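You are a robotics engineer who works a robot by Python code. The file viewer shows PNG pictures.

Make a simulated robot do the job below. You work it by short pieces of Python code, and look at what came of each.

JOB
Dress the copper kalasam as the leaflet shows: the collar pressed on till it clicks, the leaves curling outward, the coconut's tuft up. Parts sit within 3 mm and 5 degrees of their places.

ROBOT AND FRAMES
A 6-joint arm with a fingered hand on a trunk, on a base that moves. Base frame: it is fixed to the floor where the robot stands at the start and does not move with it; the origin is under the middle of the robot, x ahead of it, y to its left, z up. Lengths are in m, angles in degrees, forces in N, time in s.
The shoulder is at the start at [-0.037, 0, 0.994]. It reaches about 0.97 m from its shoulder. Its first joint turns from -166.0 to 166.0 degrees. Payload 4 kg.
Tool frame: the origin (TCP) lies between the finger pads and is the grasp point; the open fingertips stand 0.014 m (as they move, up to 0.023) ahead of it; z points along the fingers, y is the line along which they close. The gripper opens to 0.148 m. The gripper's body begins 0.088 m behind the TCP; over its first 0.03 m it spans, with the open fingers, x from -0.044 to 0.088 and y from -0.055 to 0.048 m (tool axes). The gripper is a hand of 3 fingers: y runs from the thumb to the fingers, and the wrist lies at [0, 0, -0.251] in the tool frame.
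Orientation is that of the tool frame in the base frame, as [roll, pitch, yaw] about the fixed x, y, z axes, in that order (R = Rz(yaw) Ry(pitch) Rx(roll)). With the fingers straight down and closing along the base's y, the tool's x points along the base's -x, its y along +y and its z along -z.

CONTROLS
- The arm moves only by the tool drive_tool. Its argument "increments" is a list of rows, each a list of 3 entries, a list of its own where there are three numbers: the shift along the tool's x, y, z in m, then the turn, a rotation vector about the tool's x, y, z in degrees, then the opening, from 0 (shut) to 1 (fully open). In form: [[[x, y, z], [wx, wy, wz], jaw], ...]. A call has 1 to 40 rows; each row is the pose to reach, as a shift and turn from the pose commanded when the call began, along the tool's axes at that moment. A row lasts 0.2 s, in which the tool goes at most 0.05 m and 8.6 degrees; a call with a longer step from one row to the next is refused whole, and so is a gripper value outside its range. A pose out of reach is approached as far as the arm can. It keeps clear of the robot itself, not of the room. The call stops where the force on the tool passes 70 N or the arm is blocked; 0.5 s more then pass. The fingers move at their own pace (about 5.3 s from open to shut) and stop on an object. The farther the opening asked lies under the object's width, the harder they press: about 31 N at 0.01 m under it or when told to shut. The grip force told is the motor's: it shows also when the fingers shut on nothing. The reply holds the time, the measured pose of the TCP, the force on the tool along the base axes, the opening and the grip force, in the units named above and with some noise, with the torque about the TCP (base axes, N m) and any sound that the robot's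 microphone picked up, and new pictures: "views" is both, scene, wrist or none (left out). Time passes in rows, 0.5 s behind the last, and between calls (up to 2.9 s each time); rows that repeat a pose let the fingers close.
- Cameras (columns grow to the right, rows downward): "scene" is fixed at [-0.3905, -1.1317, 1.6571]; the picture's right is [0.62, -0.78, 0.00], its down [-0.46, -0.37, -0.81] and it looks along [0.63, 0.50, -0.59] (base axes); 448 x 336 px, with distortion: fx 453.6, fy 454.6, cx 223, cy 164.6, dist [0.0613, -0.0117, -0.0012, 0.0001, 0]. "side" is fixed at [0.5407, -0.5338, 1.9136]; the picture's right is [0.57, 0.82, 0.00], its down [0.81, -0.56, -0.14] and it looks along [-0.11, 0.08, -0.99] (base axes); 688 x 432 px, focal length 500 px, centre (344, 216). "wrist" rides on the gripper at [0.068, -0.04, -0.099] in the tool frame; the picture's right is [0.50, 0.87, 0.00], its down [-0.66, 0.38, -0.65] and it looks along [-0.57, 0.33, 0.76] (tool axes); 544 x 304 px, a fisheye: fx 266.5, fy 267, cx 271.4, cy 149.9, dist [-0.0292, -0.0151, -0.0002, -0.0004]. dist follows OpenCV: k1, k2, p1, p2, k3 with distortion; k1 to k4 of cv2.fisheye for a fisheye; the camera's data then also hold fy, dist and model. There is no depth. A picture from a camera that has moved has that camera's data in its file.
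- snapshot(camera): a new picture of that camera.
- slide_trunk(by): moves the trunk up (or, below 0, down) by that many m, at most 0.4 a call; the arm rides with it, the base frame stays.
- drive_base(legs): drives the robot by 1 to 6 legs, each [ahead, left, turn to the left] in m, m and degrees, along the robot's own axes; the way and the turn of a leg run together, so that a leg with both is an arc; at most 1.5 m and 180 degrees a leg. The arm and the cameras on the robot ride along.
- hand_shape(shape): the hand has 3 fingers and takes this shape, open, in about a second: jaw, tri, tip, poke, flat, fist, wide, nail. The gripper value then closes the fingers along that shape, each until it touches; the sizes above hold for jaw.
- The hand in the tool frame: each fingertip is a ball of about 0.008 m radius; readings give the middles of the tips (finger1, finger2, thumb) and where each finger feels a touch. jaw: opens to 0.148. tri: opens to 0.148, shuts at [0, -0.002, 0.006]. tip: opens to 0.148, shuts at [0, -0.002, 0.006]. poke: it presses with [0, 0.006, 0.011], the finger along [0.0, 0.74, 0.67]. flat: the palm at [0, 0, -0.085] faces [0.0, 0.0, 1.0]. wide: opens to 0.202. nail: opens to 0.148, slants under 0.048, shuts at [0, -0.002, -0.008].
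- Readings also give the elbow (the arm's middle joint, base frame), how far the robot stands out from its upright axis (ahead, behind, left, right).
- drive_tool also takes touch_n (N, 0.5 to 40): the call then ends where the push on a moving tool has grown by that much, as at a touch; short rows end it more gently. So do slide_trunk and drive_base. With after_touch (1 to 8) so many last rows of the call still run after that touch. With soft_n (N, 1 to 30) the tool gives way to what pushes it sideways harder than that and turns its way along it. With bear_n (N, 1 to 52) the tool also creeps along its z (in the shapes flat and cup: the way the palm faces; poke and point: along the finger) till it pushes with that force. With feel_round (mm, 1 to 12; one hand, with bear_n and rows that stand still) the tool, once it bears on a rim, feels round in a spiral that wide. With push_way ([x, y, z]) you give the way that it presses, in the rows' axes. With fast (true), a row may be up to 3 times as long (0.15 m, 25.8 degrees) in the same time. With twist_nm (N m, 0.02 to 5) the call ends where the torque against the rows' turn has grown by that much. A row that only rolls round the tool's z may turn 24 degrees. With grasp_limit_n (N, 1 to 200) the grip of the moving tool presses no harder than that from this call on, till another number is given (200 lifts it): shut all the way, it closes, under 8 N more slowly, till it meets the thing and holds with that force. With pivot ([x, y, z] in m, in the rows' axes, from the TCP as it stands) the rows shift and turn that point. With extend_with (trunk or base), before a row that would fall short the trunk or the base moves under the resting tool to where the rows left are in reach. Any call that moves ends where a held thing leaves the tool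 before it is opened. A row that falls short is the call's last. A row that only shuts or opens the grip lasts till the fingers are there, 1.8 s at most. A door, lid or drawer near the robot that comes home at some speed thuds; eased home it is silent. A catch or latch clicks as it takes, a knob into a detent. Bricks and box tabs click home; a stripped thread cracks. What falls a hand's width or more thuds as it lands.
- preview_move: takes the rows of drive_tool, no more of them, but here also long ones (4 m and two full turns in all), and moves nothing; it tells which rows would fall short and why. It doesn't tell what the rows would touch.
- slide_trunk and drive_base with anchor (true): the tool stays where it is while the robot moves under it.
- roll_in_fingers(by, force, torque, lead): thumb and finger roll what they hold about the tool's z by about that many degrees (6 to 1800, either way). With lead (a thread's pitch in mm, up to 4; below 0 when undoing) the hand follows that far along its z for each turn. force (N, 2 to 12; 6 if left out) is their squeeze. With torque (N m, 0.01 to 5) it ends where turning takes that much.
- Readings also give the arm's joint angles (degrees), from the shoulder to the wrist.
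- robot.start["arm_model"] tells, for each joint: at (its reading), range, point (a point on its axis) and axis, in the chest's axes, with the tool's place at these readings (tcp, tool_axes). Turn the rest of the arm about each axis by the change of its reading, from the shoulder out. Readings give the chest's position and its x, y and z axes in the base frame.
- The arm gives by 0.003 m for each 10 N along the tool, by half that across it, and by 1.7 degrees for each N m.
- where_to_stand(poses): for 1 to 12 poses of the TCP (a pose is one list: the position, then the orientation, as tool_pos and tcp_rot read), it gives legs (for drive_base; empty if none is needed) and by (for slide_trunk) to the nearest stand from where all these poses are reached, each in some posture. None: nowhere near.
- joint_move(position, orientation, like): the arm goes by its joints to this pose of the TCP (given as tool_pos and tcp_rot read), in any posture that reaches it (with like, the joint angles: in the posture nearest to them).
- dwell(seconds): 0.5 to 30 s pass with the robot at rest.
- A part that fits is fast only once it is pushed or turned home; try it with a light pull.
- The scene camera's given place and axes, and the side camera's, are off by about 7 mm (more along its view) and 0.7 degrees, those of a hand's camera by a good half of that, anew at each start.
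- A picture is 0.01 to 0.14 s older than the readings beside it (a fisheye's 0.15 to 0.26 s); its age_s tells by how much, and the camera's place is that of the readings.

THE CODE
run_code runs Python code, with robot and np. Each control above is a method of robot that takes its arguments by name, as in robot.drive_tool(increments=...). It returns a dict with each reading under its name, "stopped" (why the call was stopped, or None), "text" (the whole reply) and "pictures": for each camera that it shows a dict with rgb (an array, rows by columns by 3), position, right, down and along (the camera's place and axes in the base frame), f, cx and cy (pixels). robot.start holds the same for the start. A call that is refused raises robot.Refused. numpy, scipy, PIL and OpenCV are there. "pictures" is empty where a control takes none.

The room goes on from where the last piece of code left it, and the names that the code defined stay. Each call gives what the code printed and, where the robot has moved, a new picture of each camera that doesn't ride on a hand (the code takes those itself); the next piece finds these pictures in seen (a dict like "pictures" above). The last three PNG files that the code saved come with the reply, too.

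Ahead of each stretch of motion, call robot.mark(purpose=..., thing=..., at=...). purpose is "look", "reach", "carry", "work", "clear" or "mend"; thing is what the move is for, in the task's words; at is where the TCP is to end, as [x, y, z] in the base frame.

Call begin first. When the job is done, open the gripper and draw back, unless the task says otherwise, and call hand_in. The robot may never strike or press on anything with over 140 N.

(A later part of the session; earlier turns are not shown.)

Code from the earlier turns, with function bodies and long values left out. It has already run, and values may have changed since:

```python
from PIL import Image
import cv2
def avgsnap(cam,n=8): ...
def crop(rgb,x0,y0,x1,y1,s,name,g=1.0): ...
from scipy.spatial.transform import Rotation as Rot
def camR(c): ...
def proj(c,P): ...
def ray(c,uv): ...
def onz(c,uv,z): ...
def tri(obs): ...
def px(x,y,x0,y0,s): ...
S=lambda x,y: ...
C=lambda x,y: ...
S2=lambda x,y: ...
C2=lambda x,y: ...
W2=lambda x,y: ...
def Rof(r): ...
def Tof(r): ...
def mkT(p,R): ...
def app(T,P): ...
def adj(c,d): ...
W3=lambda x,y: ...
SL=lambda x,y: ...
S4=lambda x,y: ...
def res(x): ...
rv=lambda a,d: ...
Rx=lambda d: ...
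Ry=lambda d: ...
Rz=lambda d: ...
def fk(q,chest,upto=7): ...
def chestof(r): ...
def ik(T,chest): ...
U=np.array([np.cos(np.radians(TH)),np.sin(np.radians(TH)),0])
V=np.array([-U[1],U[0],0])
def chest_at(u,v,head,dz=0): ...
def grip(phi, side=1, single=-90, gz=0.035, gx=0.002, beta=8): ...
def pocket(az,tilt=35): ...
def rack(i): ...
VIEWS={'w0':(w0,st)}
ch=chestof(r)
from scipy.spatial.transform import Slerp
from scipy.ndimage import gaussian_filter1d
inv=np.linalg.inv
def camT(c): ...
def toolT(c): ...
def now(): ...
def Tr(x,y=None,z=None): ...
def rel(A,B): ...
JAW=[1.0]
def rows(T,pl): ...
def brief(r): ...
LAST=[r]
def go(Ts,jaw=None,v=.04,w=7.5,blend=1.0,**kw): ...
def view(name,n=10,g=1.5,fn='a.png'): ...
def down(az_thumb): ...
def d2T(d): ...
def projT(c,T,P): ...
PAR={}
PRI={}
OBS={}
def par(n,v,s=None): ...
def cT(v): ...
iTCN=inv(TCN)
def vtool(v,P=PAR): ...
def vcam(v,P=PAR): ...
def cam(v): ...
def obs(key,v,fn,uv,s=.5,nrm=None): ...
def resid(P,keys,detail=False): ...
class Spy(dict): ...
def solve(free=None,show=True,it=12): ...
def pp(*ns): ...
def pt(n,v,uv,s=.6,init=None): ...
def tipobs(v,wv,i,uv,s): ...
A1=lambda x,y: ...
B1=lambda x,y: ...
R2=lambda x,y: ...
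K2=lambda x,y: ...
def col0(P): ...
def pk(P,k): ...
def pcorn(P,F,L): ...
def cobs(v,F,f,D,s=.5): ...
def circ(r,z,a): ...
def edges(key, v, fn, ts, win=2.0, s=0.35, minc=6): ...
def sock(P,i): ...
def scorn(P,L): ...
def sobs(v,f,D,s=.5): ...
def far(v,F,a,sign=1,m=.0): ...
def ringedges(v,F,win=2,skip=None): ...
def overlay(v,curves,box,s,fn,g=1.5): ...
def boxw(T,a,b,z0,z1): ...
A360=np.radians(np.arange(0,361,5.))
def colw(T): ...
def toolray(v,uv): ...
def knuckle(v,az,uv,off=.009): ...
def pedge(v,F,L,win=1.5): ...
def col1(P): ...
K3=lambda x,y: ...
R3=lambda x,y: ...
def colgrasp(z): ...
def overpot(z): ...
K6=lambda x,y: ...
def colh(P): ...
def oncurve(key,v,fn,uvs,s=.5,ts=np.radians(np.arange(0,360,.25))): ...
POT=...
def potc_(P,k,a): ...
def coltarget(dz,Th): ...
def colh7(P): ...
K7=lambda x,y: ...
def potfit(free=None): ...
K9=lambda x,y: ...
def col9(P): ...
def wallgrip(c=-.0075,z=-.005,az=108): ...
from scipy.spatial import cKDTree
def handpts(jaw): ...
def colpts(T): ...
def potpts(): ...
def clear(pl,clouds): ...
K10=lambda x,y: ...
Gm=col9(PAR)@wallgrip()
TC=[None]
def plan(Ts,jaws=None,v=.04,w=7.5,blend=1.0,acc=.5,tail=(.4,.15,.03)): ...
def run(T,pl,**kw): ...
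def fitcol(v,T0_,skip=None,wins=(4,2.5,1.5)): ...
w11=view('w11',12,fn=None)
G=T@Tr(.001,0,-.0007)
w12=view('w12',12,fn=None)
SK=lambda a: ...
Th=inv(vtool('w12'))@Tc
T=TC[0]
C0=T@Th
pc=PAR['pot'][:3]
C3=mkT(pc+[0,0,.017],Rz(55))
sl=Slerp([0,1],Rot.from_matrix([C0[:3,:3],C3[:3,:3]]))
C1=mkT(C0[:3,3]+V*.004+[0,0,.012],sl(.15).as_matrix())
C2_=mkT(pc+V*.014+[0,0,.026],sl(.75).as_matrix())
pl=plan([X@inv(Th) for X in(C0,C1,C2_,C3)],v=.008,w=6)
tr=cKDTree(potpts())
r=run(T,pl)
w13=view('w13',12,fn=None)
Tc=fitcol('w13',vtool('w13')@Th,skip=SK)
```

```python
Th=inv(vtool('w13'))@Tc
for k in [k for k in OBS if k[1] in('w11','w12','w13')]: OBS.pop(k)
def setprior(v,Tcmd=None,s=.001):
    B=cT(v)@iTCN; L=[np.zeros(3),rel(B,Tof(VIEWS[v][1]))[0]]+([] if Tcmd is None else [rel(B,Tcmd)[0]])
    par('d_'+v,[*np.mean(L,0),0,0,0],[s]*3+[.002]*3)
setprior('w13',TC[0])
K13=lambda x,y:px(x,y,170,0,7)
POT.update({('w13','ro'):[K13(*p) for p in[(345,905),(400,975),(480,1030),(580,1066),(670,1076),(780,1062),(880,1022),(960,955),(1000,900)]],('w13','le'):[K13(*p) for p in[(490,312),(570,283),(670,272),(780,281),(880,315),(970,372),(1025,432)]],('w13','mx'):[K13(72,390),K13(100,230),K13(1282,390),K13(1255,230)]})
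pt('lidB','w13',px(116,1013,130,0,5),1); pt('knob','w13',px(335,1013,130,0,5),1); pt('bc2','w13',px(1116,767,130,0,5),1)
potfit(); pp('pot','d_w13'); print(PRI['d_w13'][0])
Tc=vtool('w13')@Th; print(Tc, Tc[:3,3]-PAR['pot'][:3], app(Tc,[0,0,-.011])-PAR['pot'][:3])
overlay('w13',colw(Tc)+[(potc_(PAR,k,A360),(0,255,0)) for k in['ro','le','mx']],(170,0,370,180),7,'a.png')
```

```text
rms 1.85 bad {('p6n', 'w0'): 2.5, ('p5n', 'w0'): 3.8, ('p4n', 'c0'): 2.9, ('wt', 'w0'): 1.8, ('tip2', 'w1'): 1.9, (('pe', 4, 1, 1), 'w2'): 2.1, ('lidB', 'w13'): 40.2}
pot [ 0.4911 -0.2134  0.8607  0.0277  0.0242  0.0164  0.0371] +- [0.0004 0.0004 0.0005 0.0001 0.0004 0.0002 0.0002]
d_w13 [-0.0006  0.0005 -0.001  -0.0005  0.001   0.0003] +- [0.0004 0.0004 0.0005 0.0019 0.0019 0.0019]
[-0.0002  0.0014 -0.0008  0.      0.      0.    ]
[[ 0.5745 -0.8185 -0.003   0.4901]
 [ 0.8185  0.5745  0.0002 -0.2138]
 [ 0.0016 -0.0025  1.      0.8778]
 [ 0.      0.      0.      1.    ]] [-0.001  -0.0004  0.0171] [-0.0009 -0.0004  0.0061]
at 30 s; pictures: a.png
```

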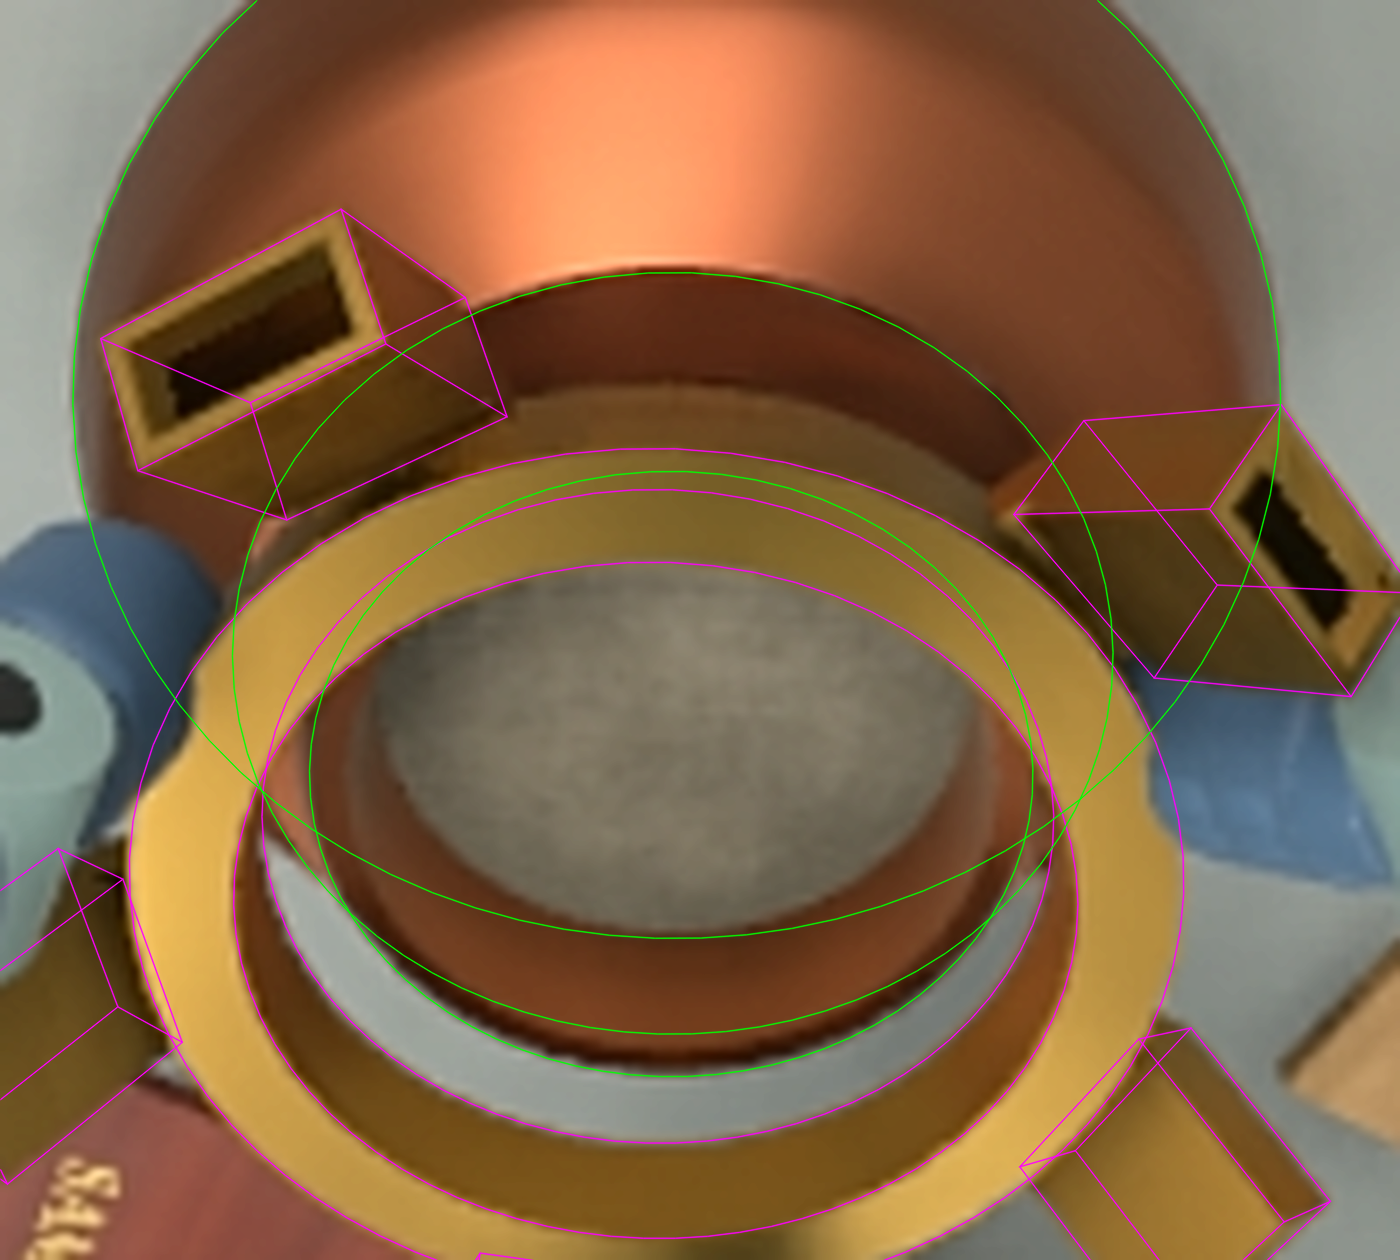

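```python
OBS.pop(('lidB','w13'))
T=vtool('w13'); G1=Tr(.0010,.0004,-.004)@T; G2=Tr(.0010,.0004,-.0235)@T
r=run(T,plan([T,G1,G2],v=.003,tail=()),touch_n=5)
w14=view('w14',12,fn=None); print(toolT(w14)[:3,3]-T[:3,3],Tof(r)[:3,3]-T[:3,3])
setprior('w14')
overlay('w14',colw(vtool('w14')@Th)+[(potc_(PAR,k,A360),(0,255,0)) for k in['ro','le','mx']],(130,0,410,210),5,'a.png')
crop(avgsnap('scene')['rgb'],130,100,215,190,10,'b.png',1.9)
```

```text
t: 32.4 | tool_pos: [0.499, -0.2154, 0.8569] | tcp_rot: [179.3, 0.2, 72.9] | contact_force: [-1.3, 1.1, -0.3] | wrist_torque: [0.04, 0.03, -0.01] | grip_width: 0.0709 | grip_force: 11.4 | fingertips: [[0.032, 0.0206, 0.0044], [-0.0314, 0.0204, 0.0048], [0.0001, -0.0491, 0.0057]] | touch: [[0.028, 0.0173, 0.0051], [-0.0273, 0.0162, 0.0047], [-0.001, -0.0426, 0.0066]] | joint angles: [-38.8, 19.3, 0.0, 102.6, -10.2, 49.1, 44.1] | joints allow a turn about the tool's z of: [130.0, -210.0] | chest position: [-0.0029, -0.3654, 0.9989] | heard: snap | stopped in row 9: the force on the tool changed by as much as was asked; the commanded pose now lies on the row's line, as far along as the tool got
STOPPED stopped in row 9: the force on the tool changed by as much as was asked; the commanded pose now lies on the row's line, as far along as the tool got
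[ 0.0013  0.0007 -0.0217] [ 0.0023  0.0007 -0.0209]
at 32 s; pictures: scene, side, a.png, b.png
```

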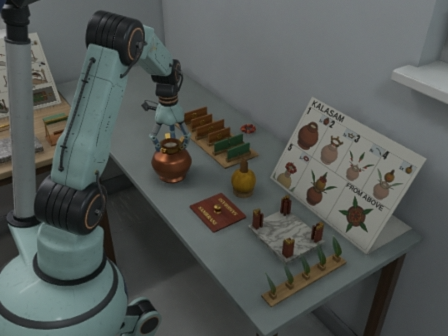

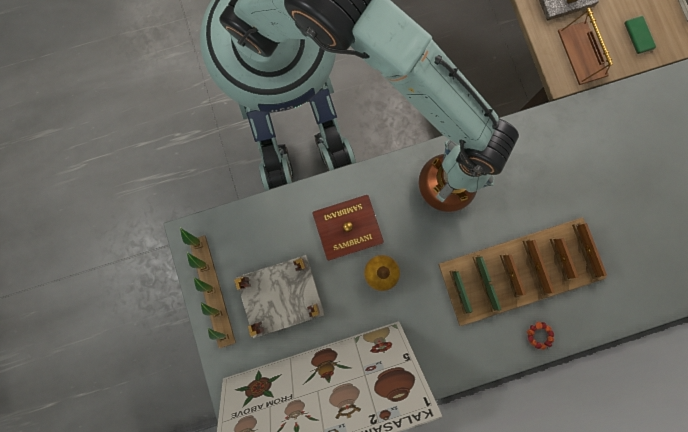

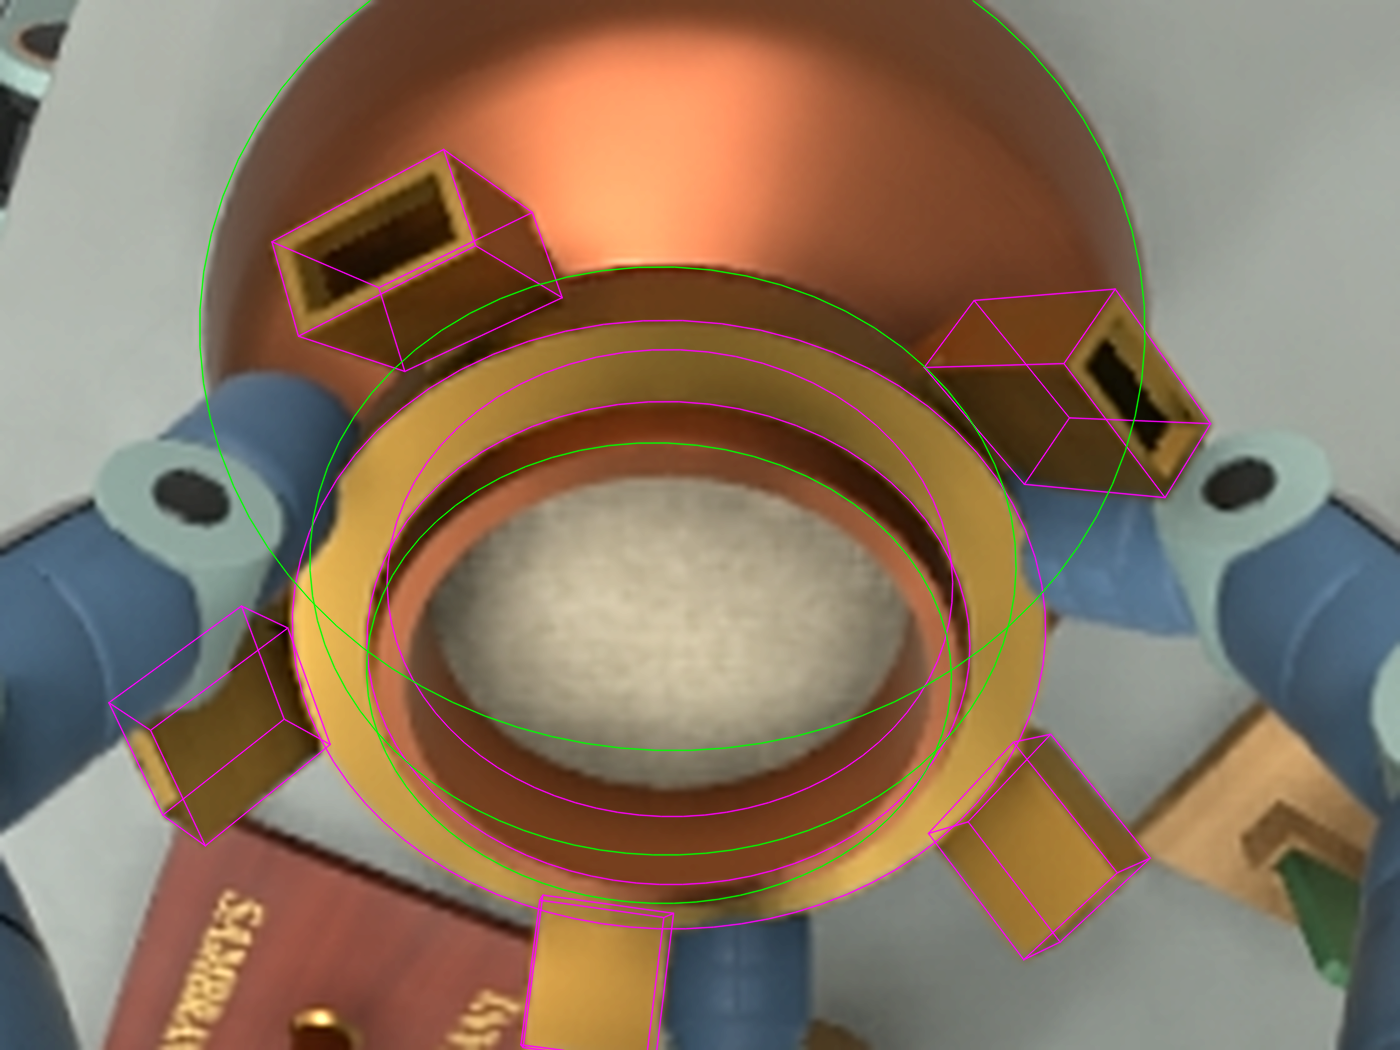

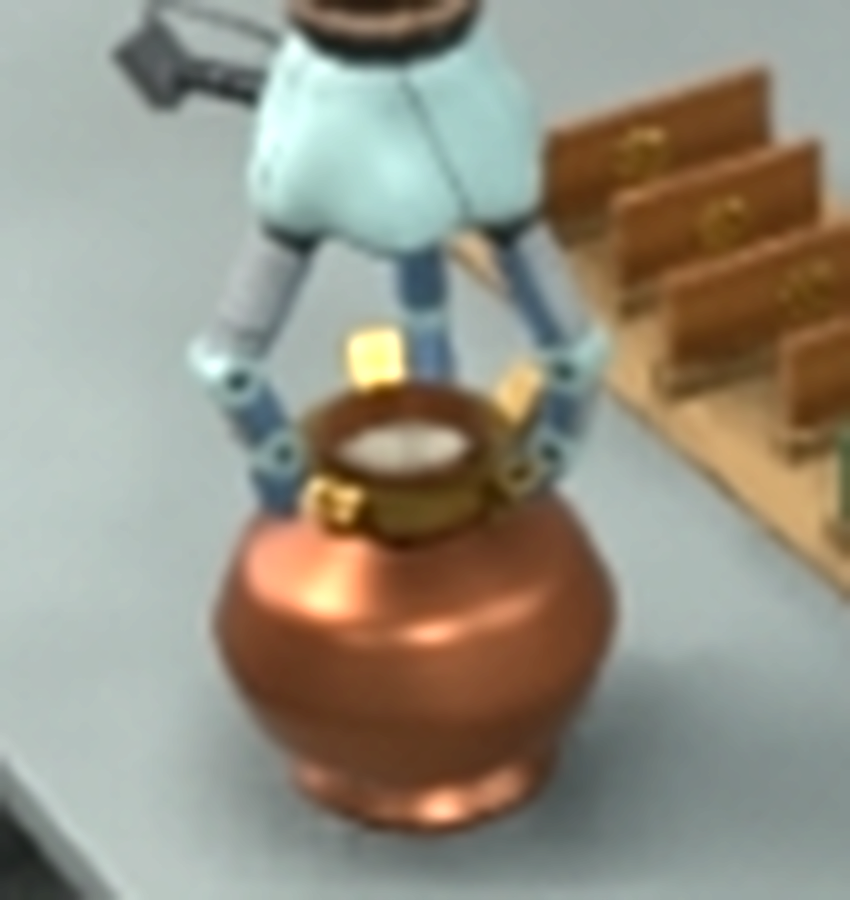

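```python
robot.mark(purpose='work',thing='collar',at=[.499,-.2154,.855])
def zrows(zs,j=None): return [[[0,0,float(z)],[0,0,0],JAW[0] if j is None else j] for z in zs]
r=robot.drive_tool(increments=zrows([.001,.002,.003]),touch_n=7); brief(r)
r=robot.drive_tool(increments=zrows([-.0015,-.003,-.0038,-.0038,-.0038])); brief(r); LAST[0]=r
w15=view('w15',12,fn=None); setprior('w15')
overlay('w15',colw(vtool('w15')@Th)+[(potc_(PAR,k,A360),(0,255,0)) for k in['ro','le','mx']],(130,0,410,210),5,'a.png')
```

```text
t: 33.1 | tool_pos: [0.4986, -0.2156, 0.8565] | tcp_rot: [179.3, 0.1, 72.8] | contact_force: [-2.3, 1.9, 4.2] | wrist_torque: [0.06, 0.03, -0.07] | grip_width: 0.0701 | grip_force: 11.5 | fingertips: [[0.0325, 0.0204, 0.0057], [-0.0314, 0.021, 0.005], [0.0007, -0.0473, 0.0057]] | touch: [[0.0277, 0.0172, 0.0058], [-0.0284, 0.016, 0.0048], [-0.0014, -0.0438, 0.006]] | joint angles: [-38.8, 19.3, 0.0, 102.8, -10.1, 48.9, 44.1] | joints allow a turn about the tool's z of: [130.0, -210.0] | chest position: [-0.0033, -0.3654, 0.999]
t: 34.2 | tool_pos: [0.4986, -0.2151, 0.8571] | tcp_rot: [179.3, 0.1, 73.0] | contact_force: [-2.2, -0.7, -4.1] | mean force: [-1.44, -0.68, -2.57] | wrist_torque: [0.04, 0.01, 0.05] | grip_width: 0.0702 | grip_force: 11.7 | fingertips: [[0.0325, 0.0204, 0.0057], [-0.0324, 0.0211, 0.0052], [0.0007, -0.0473, 0.0057]] | touch: [[0.0267, 0.0171, 0.0058], [-0.0282, 0.0173, 0.0055], [-0.0019, -0.0435, 0.0062]] | joint angles: [-38.9, 19.2, 0.0, 102.7, -10.2, 49.1, 44.2] | joints allow a turn about the tool's z of: [130.0, -210.0] | chest position: [-0.0029, -0.3656, 0.9989]
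at 34 s; pictures: scene, side, a.png
```

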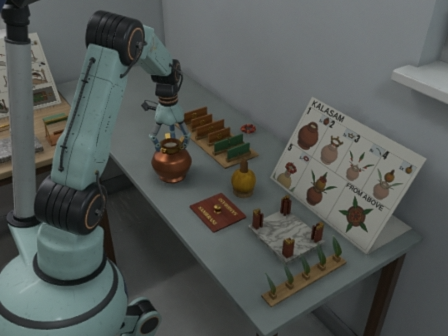

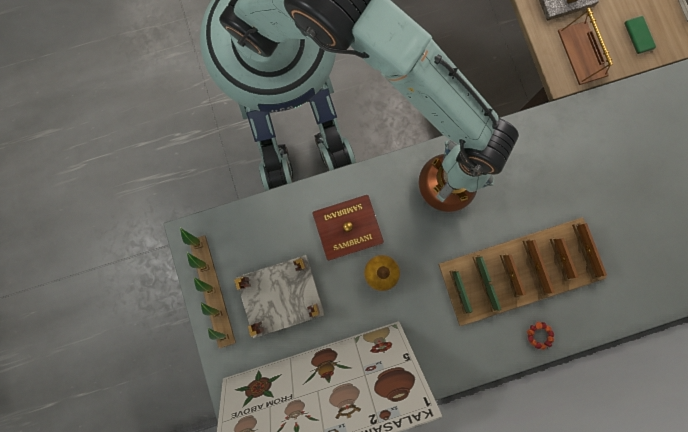

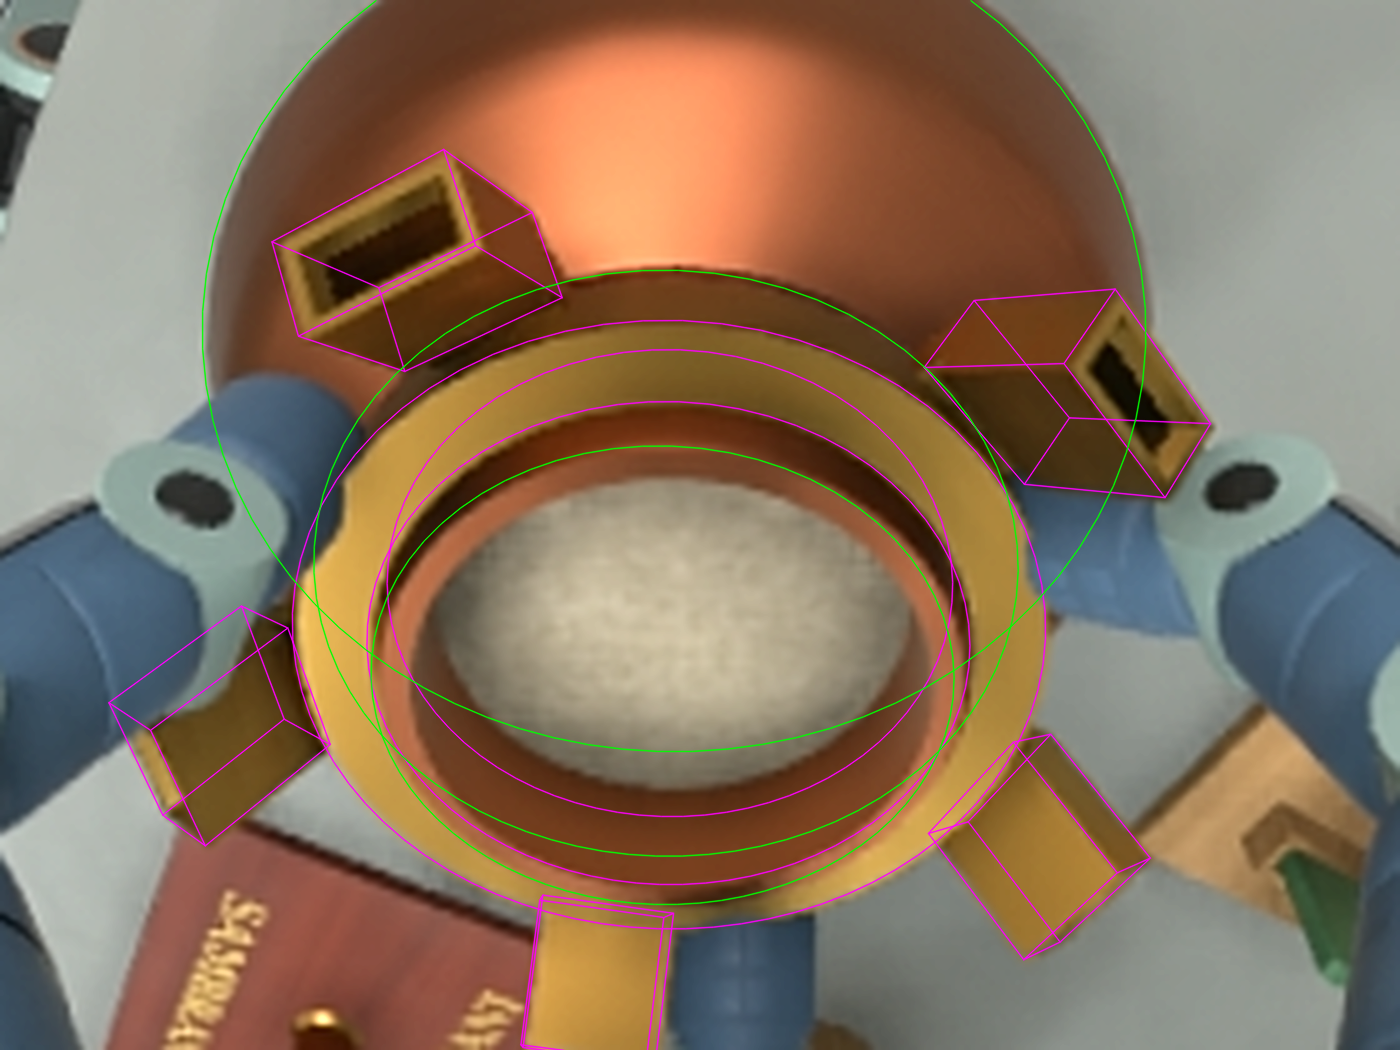

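```python
def rect(v,fn,xs,zs,g=1.6,grid=.005):
    X,Z_=np.meshgrid(xs,zs[::-1]); P=fn(X.ravel(),Z_.ravel()); uv=projT(VIEWS[v][0],vcam(v),P).reshape(*X.shape,2).astype(np.float32)
    im=np.clip(cv2.remap(VIEWS[v][0]['rgb'],uv[...,0],uv[...,1],cv2.INTER_LANCZOS4)*float(g),0,255)
    if grid:
        dx=abs(xs[1]-xs[0]); m=(np.abs(X/grid-np.round(X/grid))*grid<dx*.75)&(np.abs(Z_/grid-np.round(Z_/grid))*grid<dx*.75); m=cv2.dilate(m.astype(np.uint8),np.ones((2,2)))>0; im[m]=(255,0,0)
        m=(np.abs(X)<dx*.5)|(np.abs(Z_)<dx*.5); im[m]=im[m]*.6+np.array([255,255,0])*.4
    return im.astype(np.uint8)
xs=np.arange(-.015,.04,.000125); zs=np.arange(-.015,.1,.000125)
for i in(1,2,3,5): print(app(inv(sock(PAR,i-1)),PAR['p_tip%d'%i]))
ims=[rect(v,(lambda x,z:app(sock(PAR,i),np.stack([x,0*x,z],1))),xs,zs) for v,i in[('w2',0),('w2',1),('w2',2),('w4',1)]]
Image.fromarray(np.hstack(ims)).save('a.png')
mid=lambda z:.026*(np.maximum(z,0)/.094)**2
ys=np.arange(-.022,.022,.000125)
ims=[rect(v,(lambda y,z:app(sock(PAR,i),np.stack([mid(z),y,z],1))),ys,zs) for v,i in[('c0',4),('s0',0),('w2',2),('w3',3),('w4',3)]]
Image.fromarray(np.hstack(ims)).save('b.png')
crop(VIEWS['w4'][0]['rgb'],230,180,500,304,6,'c.png',1.6)
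```

```text
[0.0317 0.0001 0.0937]
[ 0.0311 -0.0003  0.094 ]
[ 0.0312 -0.0002  0.0935]
[ 0.0308 -0.0009  0.0941]
at 34 s; pictures: a.png, b.png, c.png
```

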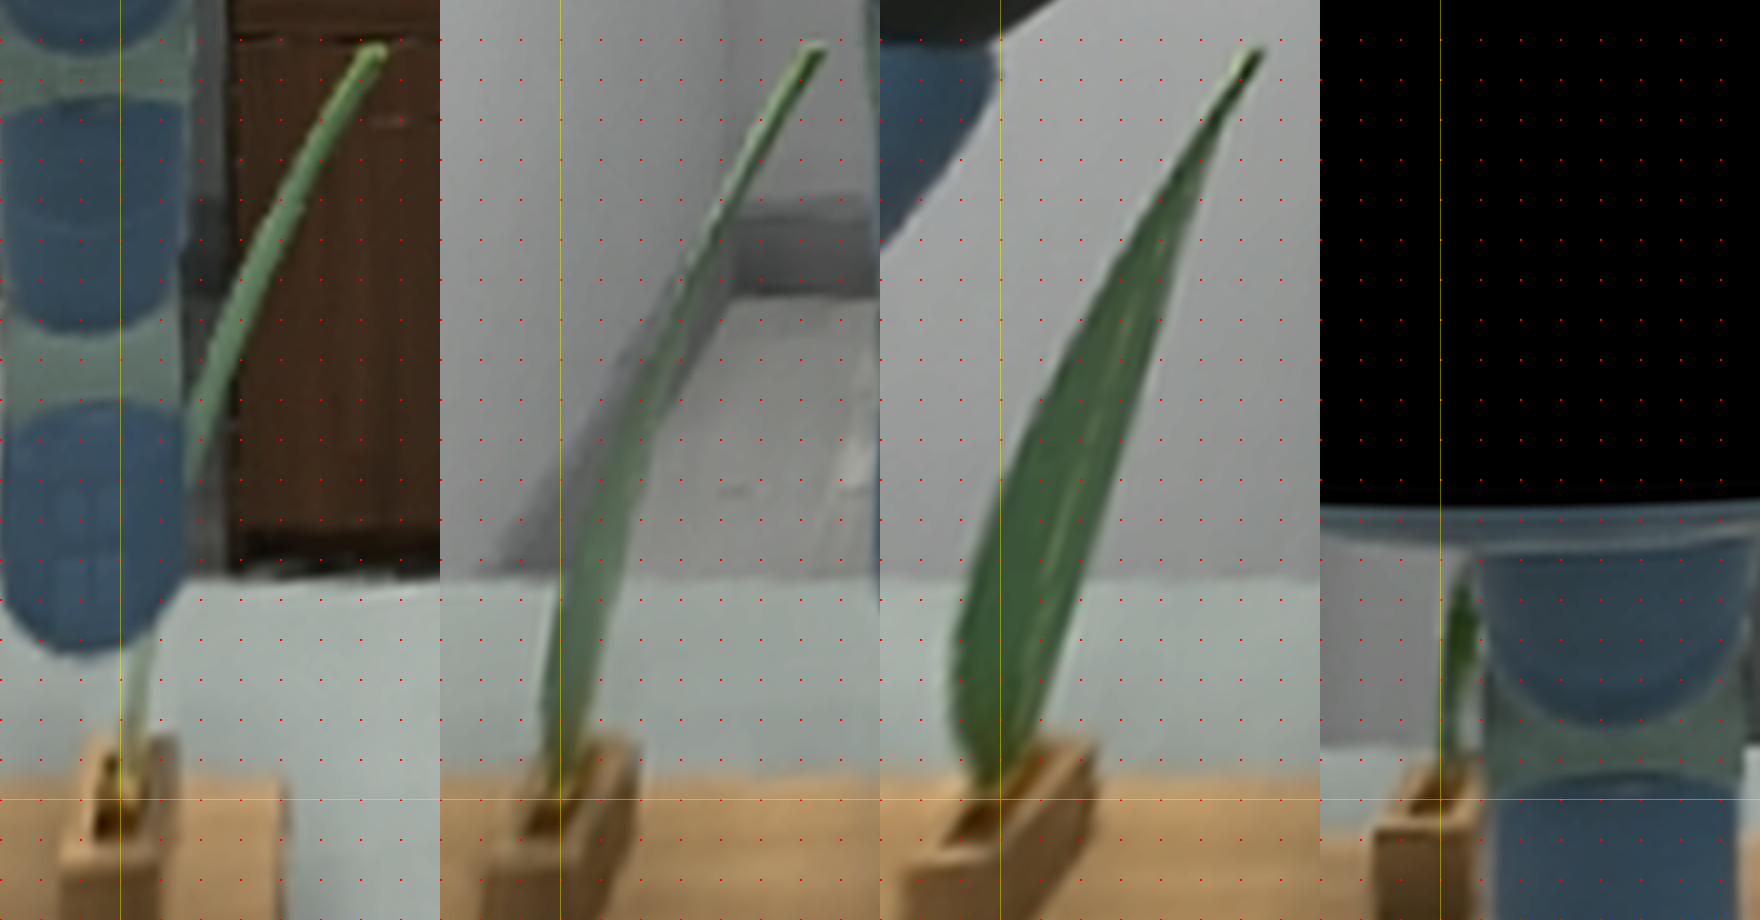

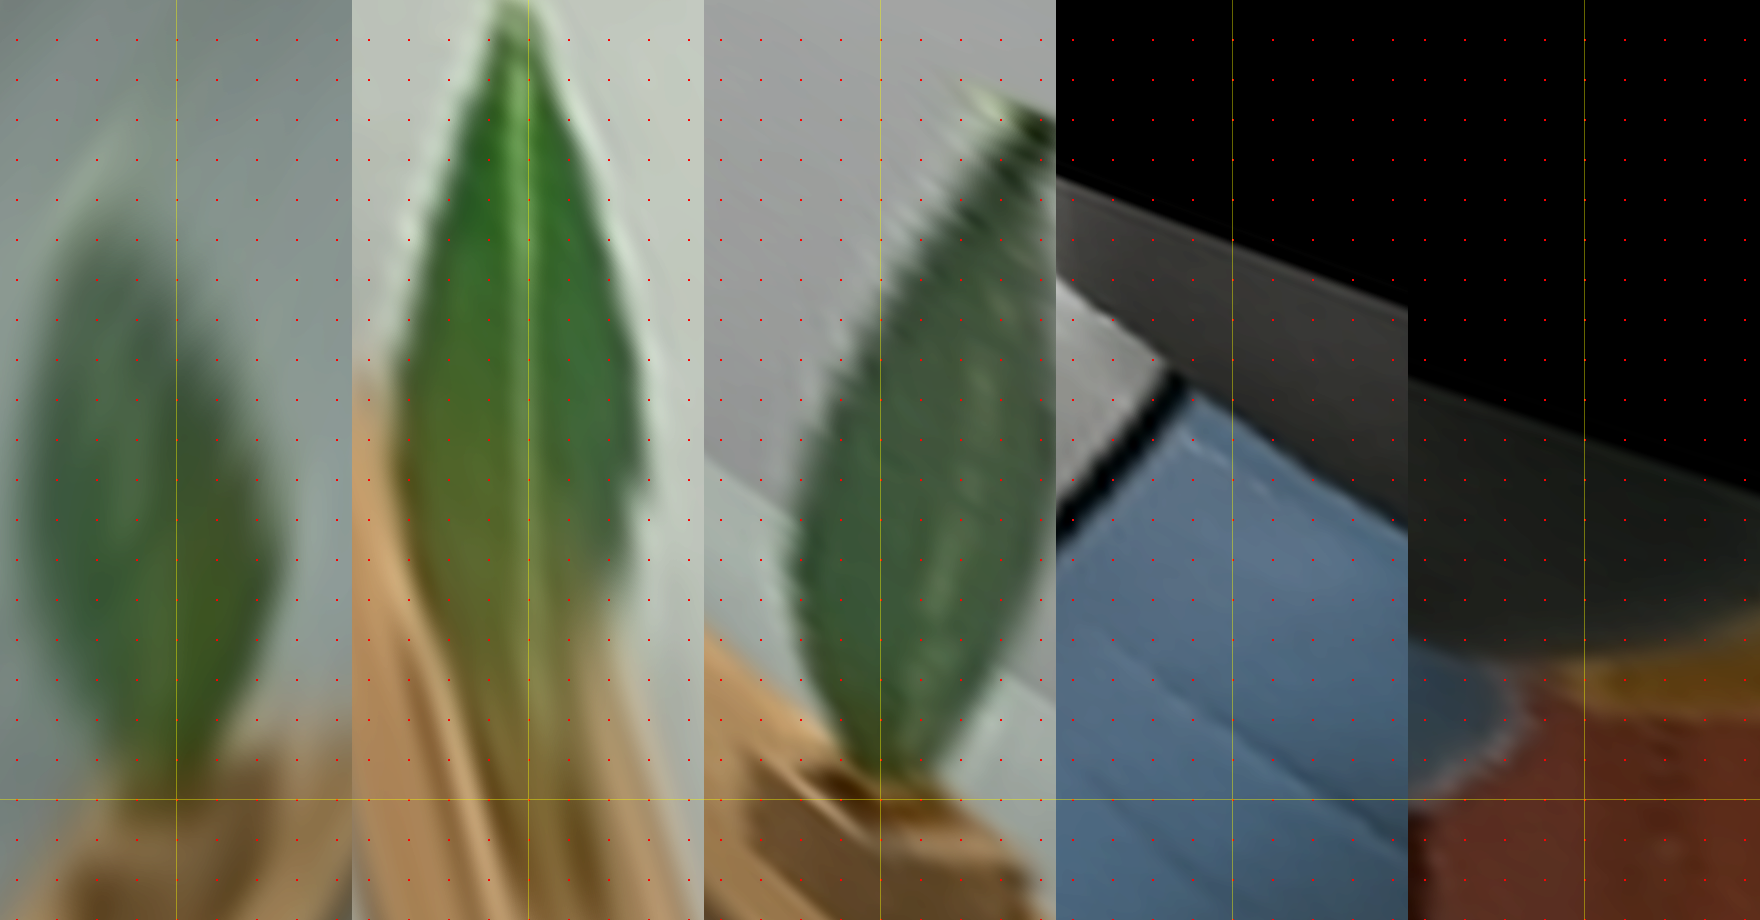

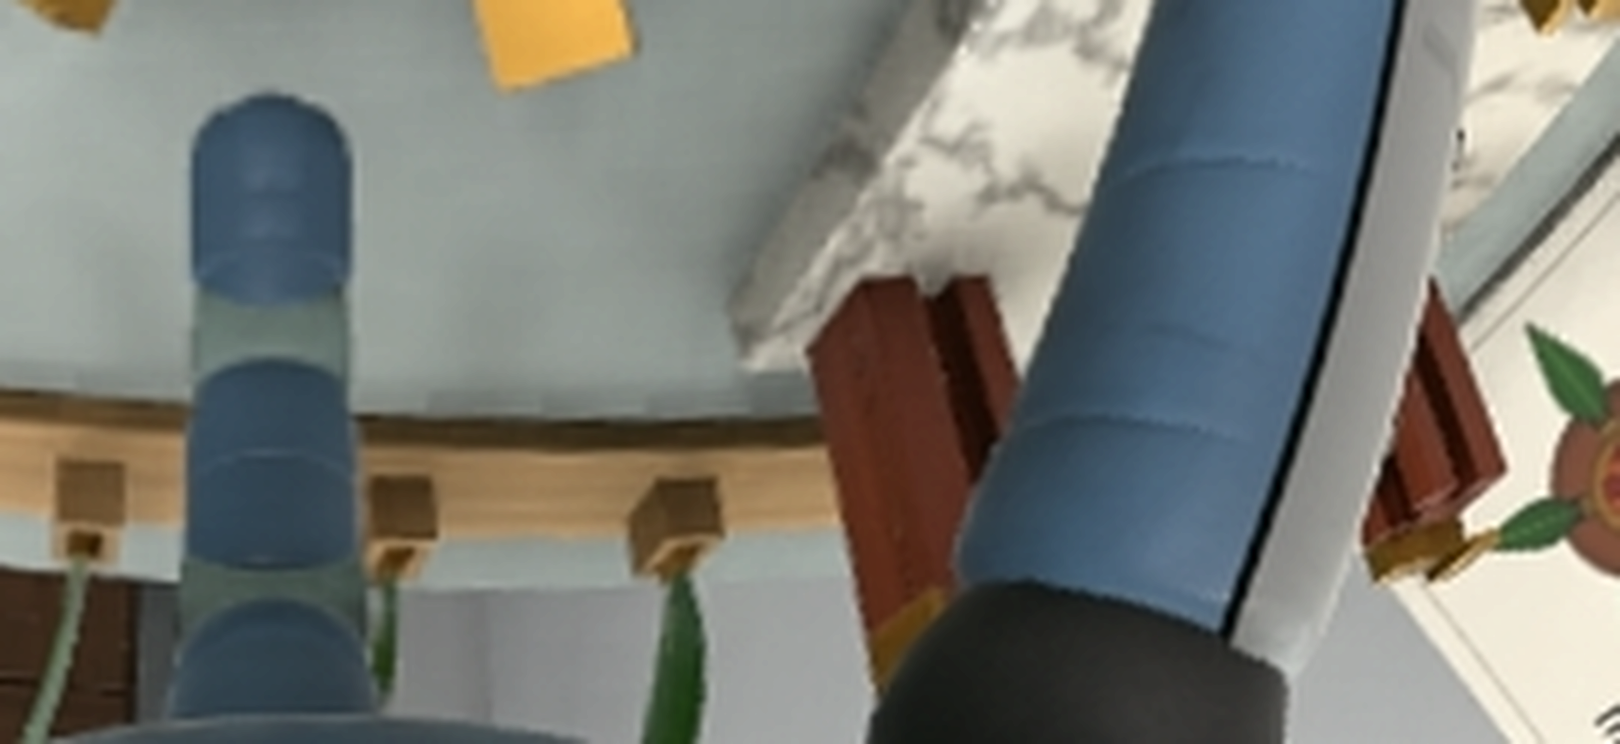

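```python
Tc=fitcol('w15',vtool('w15')@Th,skip=lambda a:SK(a)|((a>np.radians(110))&(a<np.radians(345))),wins=(1.5,1.5)); print(Tc,Tc[:3,3]-PAR['pot'][:3])
for k in [k for k in OBS if k[1]=='w15']: OBS.pop(k)
par('colp',[*(PAR['pot'][:3]+[0,0,-.0053]),np.arctan2(Tc[1,0],Tc[0,0])]); PRI['colp']=(PAR['colp'].copy(),np.array([.001,.001,.001,.005]))
def colp(P): return d2T([*P['colp'][:3],0,0,P['colp'][3]])
c_=cam('c0'); s_=cam('s0')
lf=[onz(c_,W3(810,535),.731),onz(c_,W3(1102,760),.731),tri([(c_,W3(937,290)),(s_,(441,417))])[0]]; print(np.array(lf),np.array(lf)@U,np.array(lf)@V)
posts=[tri([(s_,S(512,615)),(c_,C(630,122))])[0],tri([(s_,S(612,950)),(c_,C(878,12))])[0],tri([(s_,(301,264)),(c_,W3(770,633))])[0],tri([(s_,(314,312)),(c_,W3(860,592))])[0]]; print(np.array(posts))
mid=lambda z:.0007+.05*z+2.93*np.maximum(z,0)**2
hw=lambda z:np.interp(z,[-.015,0,.01,.02,.033,.05,.07,.094],[.0045,.0045,.009,.013,.016,.0145,.009,.0005])
def leafpts(T): return app(T,[[mid(z),y*hw(z),z] for z in np.linspace(-.014,.094,40) for y in np.linspace(-1,1,9)])
def ballpts(c,r_): return np.concatenate([circ(r_*np.cos(e),r_*np.sin(e),A360[::3]) for e in np.linspace(-1,1.55,12)])+c
ENV={'leaflet':np.array([lf[0]+(lf[1]-lf[0])*a+(lf[2]-lf[0])*b for a in np.linspace(0,1,50) for b in np.linspace(0,1,40)]),
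'posts':np.concatenate([circ(.016,-z,A360[::6])+p for p in posts for z in np.linspace(-.003,.06,8)]),
'coco':np.concatenate([ballpts(PAR['p_coco'],.04)]+[circ(.014,z,A360[::6])+PAR['p_coco'] for z in np.linspace(.04,.084,8)]),
'pot':np.concatenate([potpts(),colpts(colp(PAR))]),
'plates':np.array([u*U+v*V+[0,0,.787] for u in np.linspace(.71,.85,15) for v in np.linspace(-.1,.22,33)])}
def grip(phi,side=1,single=150,gz=.032,beta=13.4,off=.002):
    n=np.array([1.,0,0])*side; z=-np.array([0,np.sin(np.radians(phi)),np.cos(np.radians(phi))])
    R=Ry(beta)@np.stack([n,np.cross(z,n),z],1)@Rz(-single)
    return mkT(np.array([mid(gz),0,gz])-R[:,2]*.006-Ry(beta)@n*off,R)
def ortho(T):
    u,s,vt=np.linalg.svd(T[:3,:3]); return mkT(T[:3,3],u@vt)
def transit(A,B,lift=.03,n=8,bow=None):
    qa=ik(A,ch)[0]; qb=ik(B,ch)[0]; out=[]
    for t in np.linspace(0,1,n+1)[1:-1]:
        T=ortho(fk(qa+(qb-qa)*t,ch)); T[:3,3]=A[:3,3]+(B[:3,3]-A[:3,3])*t+np.sin(np.pi*t)*(np.array([0,0,lift])+(0 if bow is None else bow)); out.append(T)
    return [A]+out+[B]
def joints(pl):
    Q=np.array([ik(T,ch)[0] for T,j in pl]); print('rows',len(pl),'min',Q.min(0).round(),'max',Q.max(0).round(),'step',np.abs(np.diff(Q,axis=0)).max(0).round(),'reach',round(max(ik(T,ch)[1] for T,j in pl),3))
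RACK={i:leafpts(sock(PAR,i)) for i in range(5)}
T=vtool('w15'); Gl=sock(PAR,4)@grip(-35); pre=Gl@Tr(Rz(150)@[-.003,0,-.035])
Ts=[T]+transit(Tr(0,0,.05)@T,Gl@Tr(0,0,-.085),.035)+[pre]
jaws=[.68,.68]+list(np.linspace(.68,.24,9)[1:])+[.24]
pl=plan(Ts,jaws,v=.035); joints(pl)
clear(pl,{**ENV,'own':RACK[4],'others':np.concatenate([RACK[i] for i in range(4)])})
clear([(Gl@Tr(0,0,-z),.24) for z in(.03,.02,.01,0)],{**ENV,'own':RACK[4],'others':np.concatenate([RACK[i] for i in range(4)])})
print(robot.preview_move(increments=rows(T,pl))['text'])
```

```text
rms 0.67 bad {}
[[ 0.5743 -0.8186  0.0009  0.4919]
 [ 0.8186  0.5743 -0.0011 -0.213 ]
 [ 0.0004  0.0014  1.      0.8567]
 [ 0.      0.      0.      1.    ]] [ 0.0009  0.0004 -0.004 ]
[[ 0.6823 -0.4836  0.731 ]
 [ 0.5643 -0.882   0.731 ]
 [ 0.8272 -0.5294  0.9929]] [0.7971 0.8057 0.949 ] [-0.2532 -0.6686 -0.2528]
[[ 0.4055 -0.7235  0.8041]
 [ 0.509  -0.7573  0.7976]
 [ 0.4518 -0.5885  0.7993]
 [ 0.5539 -0.6241  0.8027]]
rows 24 min [-39.   6.   0.  97. -57.  34.  44.] max [ 14.  30.   0. 112. -10.  55. 157.] step [3. 4. 0. 3. 3. 3. 7.] reach 0.534
leaflet [294, 304, 302, 294, 287, 271, 251, 235, 223, 217, 211, 206, 200, 195, 188, 182, 170, 157, 144, 131, 112, 104, 101, 101]
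posts [304, 307, 294, 269, 246, 223, 201, 180, 161, 142, 126, 111, 100, 86, 74, 70, 67, 61, 45, 31, 13, 10, 9, 9]
coco [162, 169, 157, 138, 122, 110, 103, 77, 60, 55, 64, 72, 79, 89, 100, 121, 148, 175, 191, 202, 199, 198, 198, 198]
pot [4, 20, 27, 28, 38, 46, 60, 81, 106, 123, 145, 170, 199, 230, 262, 287, 300, 312, 326, 340, 349, 353, 354, 354]
plates [152, 165, 167, 161, 155, 153, 160, 173, 193, 216, 227, 241, 254, 269, 288, 311, 337, 363, 375, 382, 383, 384, 384, 384]
own [533, 536, 521, 495, 469, 443, 418, 392, 366, 340, 314, 287, 259, 231, 199, 164, 130, 98, 66, 38, 17, 14, 13, 12]
others [520, 523, 506, 480, 453, 427, 402, 376, 351, 325, 300, 274, 247, 220, 191, 162, 132, 102, 74, 49, 30, 26, 25, 25]
leaflet [100, 95, 89, 84]
posts [7, 3, -1, -3]
coco [197, 197, 197, 198]
pot [355, 358, 361, 364]
plates [384, 385, 386, 387]
own [10, 9, 8, 8]
others [21, 18, 13, 9]
every row is in reach
fingertips at the last pose, as now bent (base frame): [[0.488, -0.838, 0.832], [0.448, -0.798, 0.803], [0.522, -0.785, 0.792]]
at 34 s; pictures: scene, side
```

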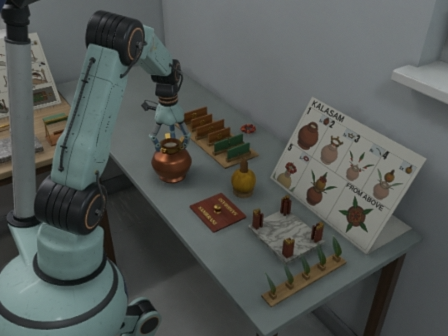

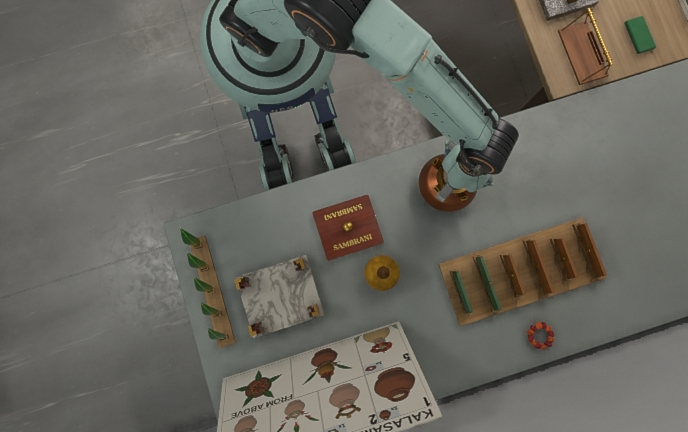

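```python
def mind(T,j,cl):
    p,rad=handpts(j); return int(round((cKDTree(cl).query(app(T,p))[0]-rad).min()*1000))
for i in range(4,-1,-1):
    oth=np.concatenate([RACK[k] for k in range(i)]+[np.zeros((1,3))])
    print(i,[(phi,mind(sock(PAR,i)@grip(phi),.2,ENV['posts']),mind(sock(PAR,i)@grip(phi),.2,oth),mind(sock(PAR,i)@grip(phi),.03,RACK[i][230:]),int(ik(sock(PAR,i)@grip(phi),ch)[0][6])) for phi in(-40,-30,-20,20,30,40)])
for k in range(5):
    Pk=colp(PAR)@pk(PAR,k); print('pocket',k,round(np.degrees(PAR['colp'][3])+72*k))
    for phi in([-20,-30,-40] if k in(3,4) else [20,30,40])+([-30] if k==2 else []):
        print('   ',phi,[(ik(X,ch)[0][[0,1,3,4,5,6]].round().astype(int).tolist(),round(float(ik(X,ch)[1]),2)) for X in(Pk@Tr(0,0,.035)@grip(phi),Pk@grip(phi)@Tr(0,0,-.05))])
```

```text
4 [(-40, -6, 12, 4, 168), (-30, 2, 9, 4, 147), (-20, 11, 6, 4, 118), (20, 35, 6, 5, 63), (30, 36, 9, 5, 61), (40, 38, 12, 4, 63)]
3 [(-40, 14, 12, 4, 179), (-30, 25, 9, 4, 157), (-20, 35, 6, 4, 120), (20, 54, 6, 5, 55), (30, 56, 9, 5, 53), (40, 58, 12, 4, 53)]
2 [(-40, -6, 12, 4, -169), (-30, -2, 9, 4, 170), (-20, 8, 6, 4, 122), (20, 36, 6, 5, 48), (30, 37, 9, 5, 46), (40, 39, 12, 4, 46)]
1 [(-40, 21, 12, 4, -157), (-30, 25, 9, 4, -172), (-20, 33, 6, 4, 126), (20, 55, 6, 5, 41), (30, 57, 9, 5, 40), (40, 59, 12, 4, 39)]
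0 [(-40, 67, 1095, 4, -144), (-30, 78, 1103, 4, -152), (-20, 82, 1105, 4, 145), (20, 99, 1105, 5, 34), (30, 101, 1105, 5, 33), (40, 102, 1105, 4, 33)]
pocket 0 55
    20 [([-58, 64, 30, -46, 122, -91], 0.72), ([-60, 72, 12, -50, 129, -98], 0.73)]
    30 [([-61, 56, 48, -51, 112, -85], 0.69), ([-63, 59, 44, -50, 114, -84], 0.7)]
    40 [([-63, 52, 60, -57, 105, -79], 0.66), ([-66, 53, 59, -56, 107, -78], 0.66)]
pocket 1 127
    20 [([-76, 19, 123, -78, 68, -84], 0.41), ([-79, 18, 125, -76, 69, -82], 0.4)]
    30 [([-76, 16, 132, -90, 64, -74], 0.37), ([-79, 14, 135, -89, 66, -71], 0.35)]
    40 [([-75, 14, 139, -106, 62, -62], 0.32), ([-78, 13, 144, -104, 65, -59], 0.29)]
pocket 2 199
    20 [([-16, -9, 154, 114, 37, -19], 0.24), ([-10, -11, 155, 107, 41, -16], 0.23)]
    30 [([-8, -3, 149, 97, 49, -11], 0.27), ([-1, -3, 149, 92, 53, -11], 0.27)]
    40 [([-3, 3, 144, 86, 60, -8], 0.3), ([3, 5, 142, 81, 63, -8], 0.31)]
    -30 [([-70, 4, 149, -98, 62, -111], 0.27), ([-76, 5, 149, -93, 64, -110], 0.27)]
pocket 3 271
    -20 [([0, 10, 123, 72, 58, -33], 0.41), ([3, 9, 125, 70, 60, -34], 0.4)]
    -30 [([0, 7, 132, 87, 53, -46], 0.36), ([3, 5, 135, 85, 55, -48], 0.35)]
    -40 [([-2, 6, 140, 105, 52, -62], 0.32), ([2, 4, 144, 104, 54, -64], 0.29)]
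pocket 4 343
    -20 [([-18, 59, 30, 35, 119, -26], 0.71), ([-16, 67, 12, 38, 128, -21], 0.72)]
    -30 [([-15, 51, 48, 41, 108, -31], 0.69), ([-13, 53, 44, 40, 111, -32], 0.7)]
    -40 [([-12, 46, 60, 47, 100, -37], 0.66), ([-9, 47, 59, 46, 102, -38], 0.66)]
at 34 s; pictures: none, as the robot has not moved
```

```python
T=vtool('w15')@Tr(0,0,-.0008); Gl=sock(PAR,4)@grip(-22); pre=Gl@Tr(Rz(150)@[-.002,0,-.035])
Ts=[T]+transit(Tr(0,0,.05)@T,Gl@Tr(0,0,-.095),.035)+[pre]
jaws=[.68,.68]+list(np.linspace(.68,.22,9)[1:])+[.22]
pl=plan(Ts,jaws,v=.035); joints(pl)
clear(pl,{'posts':ENV['posts'],'pot':ENV['pot'],'own':RACK[4],'others':np.concatenate([RACK[i] for i in range(4)])})
robot.mark(purpose='clear',thing='collar',at=(Tr(0,0,.05)@T)[:3,3].tolist())
r=run(T,[(T,.68)])
robot.mark(purpose='reach',thing='leaf',at=Gl[:3,3].tolist())
if r['grip_width']>.088 and 'touch:' not in r['text']:
    r=run(T,pl)
    w16=view('w16',16); setprior('w16',TC[0]); print(rel(TC[0],toolT(w16))[0],rel(TC[0],Tof(r))[0])
    ZS=np.linspace(-.014,.094,50)
    def leafw(T): return [app(T,np.stack([mid(ZS),s*hw(ZS),ZS],1)) for s in(-1,1)]
    def sockw(i): return [(c,(0,255,255)) for c in boxw(sock(PAR,i),PAR['sg'][0],PAR['sg'][1],0,-PAR['sg'][2])]
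    overlay('w16',sum([leafw(sock(PAR,i))+sockw(i) for i in(3,4)],[]),(170,30,400,260),6,'b.png')
```

```text
rows 24 min [-39.   4.   0.  95. -26.  29.  44.] max [ 21.  29.   0. 111. -10.  55. 124.] step [4. 4. 0. 3. 1. 3. 6.] reach 0.545
posts [304, 307, 293, 266, 240, 215, 192, 171, 152, 134, 120, 109, 104, 94, 88, 89, 78, 68, 61, 47, 26, 22, 21, 21]
pot [4, 20, 29, 32, 46, 57, 75, 99, 126, 153, 177, 204, 233, 264, 297, 330, 362, 386, 404, 415, 416, 416, 416, 416]
own [534, 536, 518, 489, 459, 431, 404, 379, 351, 324, 296, 268, 240, 211, 178, 144, 111, 80, 51, 28, 13, 10, 10, 10]
others [520, 522, 505, 476, 446, 417, 390, 363, 336, 309, 283, 256, 229, 201, 172, 143, 115, 87, 62, 42, 29, 25, 24, 23]
t: 35.7 | tool_pos: [0.4997, -0.2141, 0.8572] | tcp_rot: [179.3, 0.2, 73.0] | contact_force: [-1.0, -0.9, 0.5] | mean force: [-0.64, -0.18, -0.77] | wrist_torque: [0.06, 0.0, -0.01] | grip_width: 0.1003 | grip_force: 0.0 | fingertips: [[0.0507, 0.0282, 0.0056], [-0.0495, 0.0292, 0.0057], [-0.0002, -0.058, 0.0058]] | joint angles: [-39.0, 19.2, 0.0, 102.5, -10.3, 49.2, 44.2] | joints allow a turn about the tool's z of: [130.0, -210.0] | chest position: [-0.0029, -0.3655, 0.999]
t: 40.8 | tool_pos: [0.4793, -0.8134, 0.8171] | tcp_rot: [167.7, -22.4, -47.4] | contact_force: [0.5, 0.3, 0.1] | wrist_torque: [0.0, -0.02, 0.0] | grip_width: 0.0332 | grip_force: 0.0 | fingertips: [[0.0215, 0.0118, 0.0061], [-0.0199, 0.0126, 0.0063], [-0.0003, -0.0238, 0.0062]] | joint angles: [20.8, 29.3, 0.0, 93.8, -25.1, 28.4, 122.4] | joints allow a turn about the tool's z of: [50.0, -290.0] | chest position: [-0.0028, -0.3655, 0.999]
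[ 0.0015 -0.0009  0.0043] [ 0.0011 -0.0011  0.0041]
at 41 s; pictures: scene, side, a.png, b.png
```

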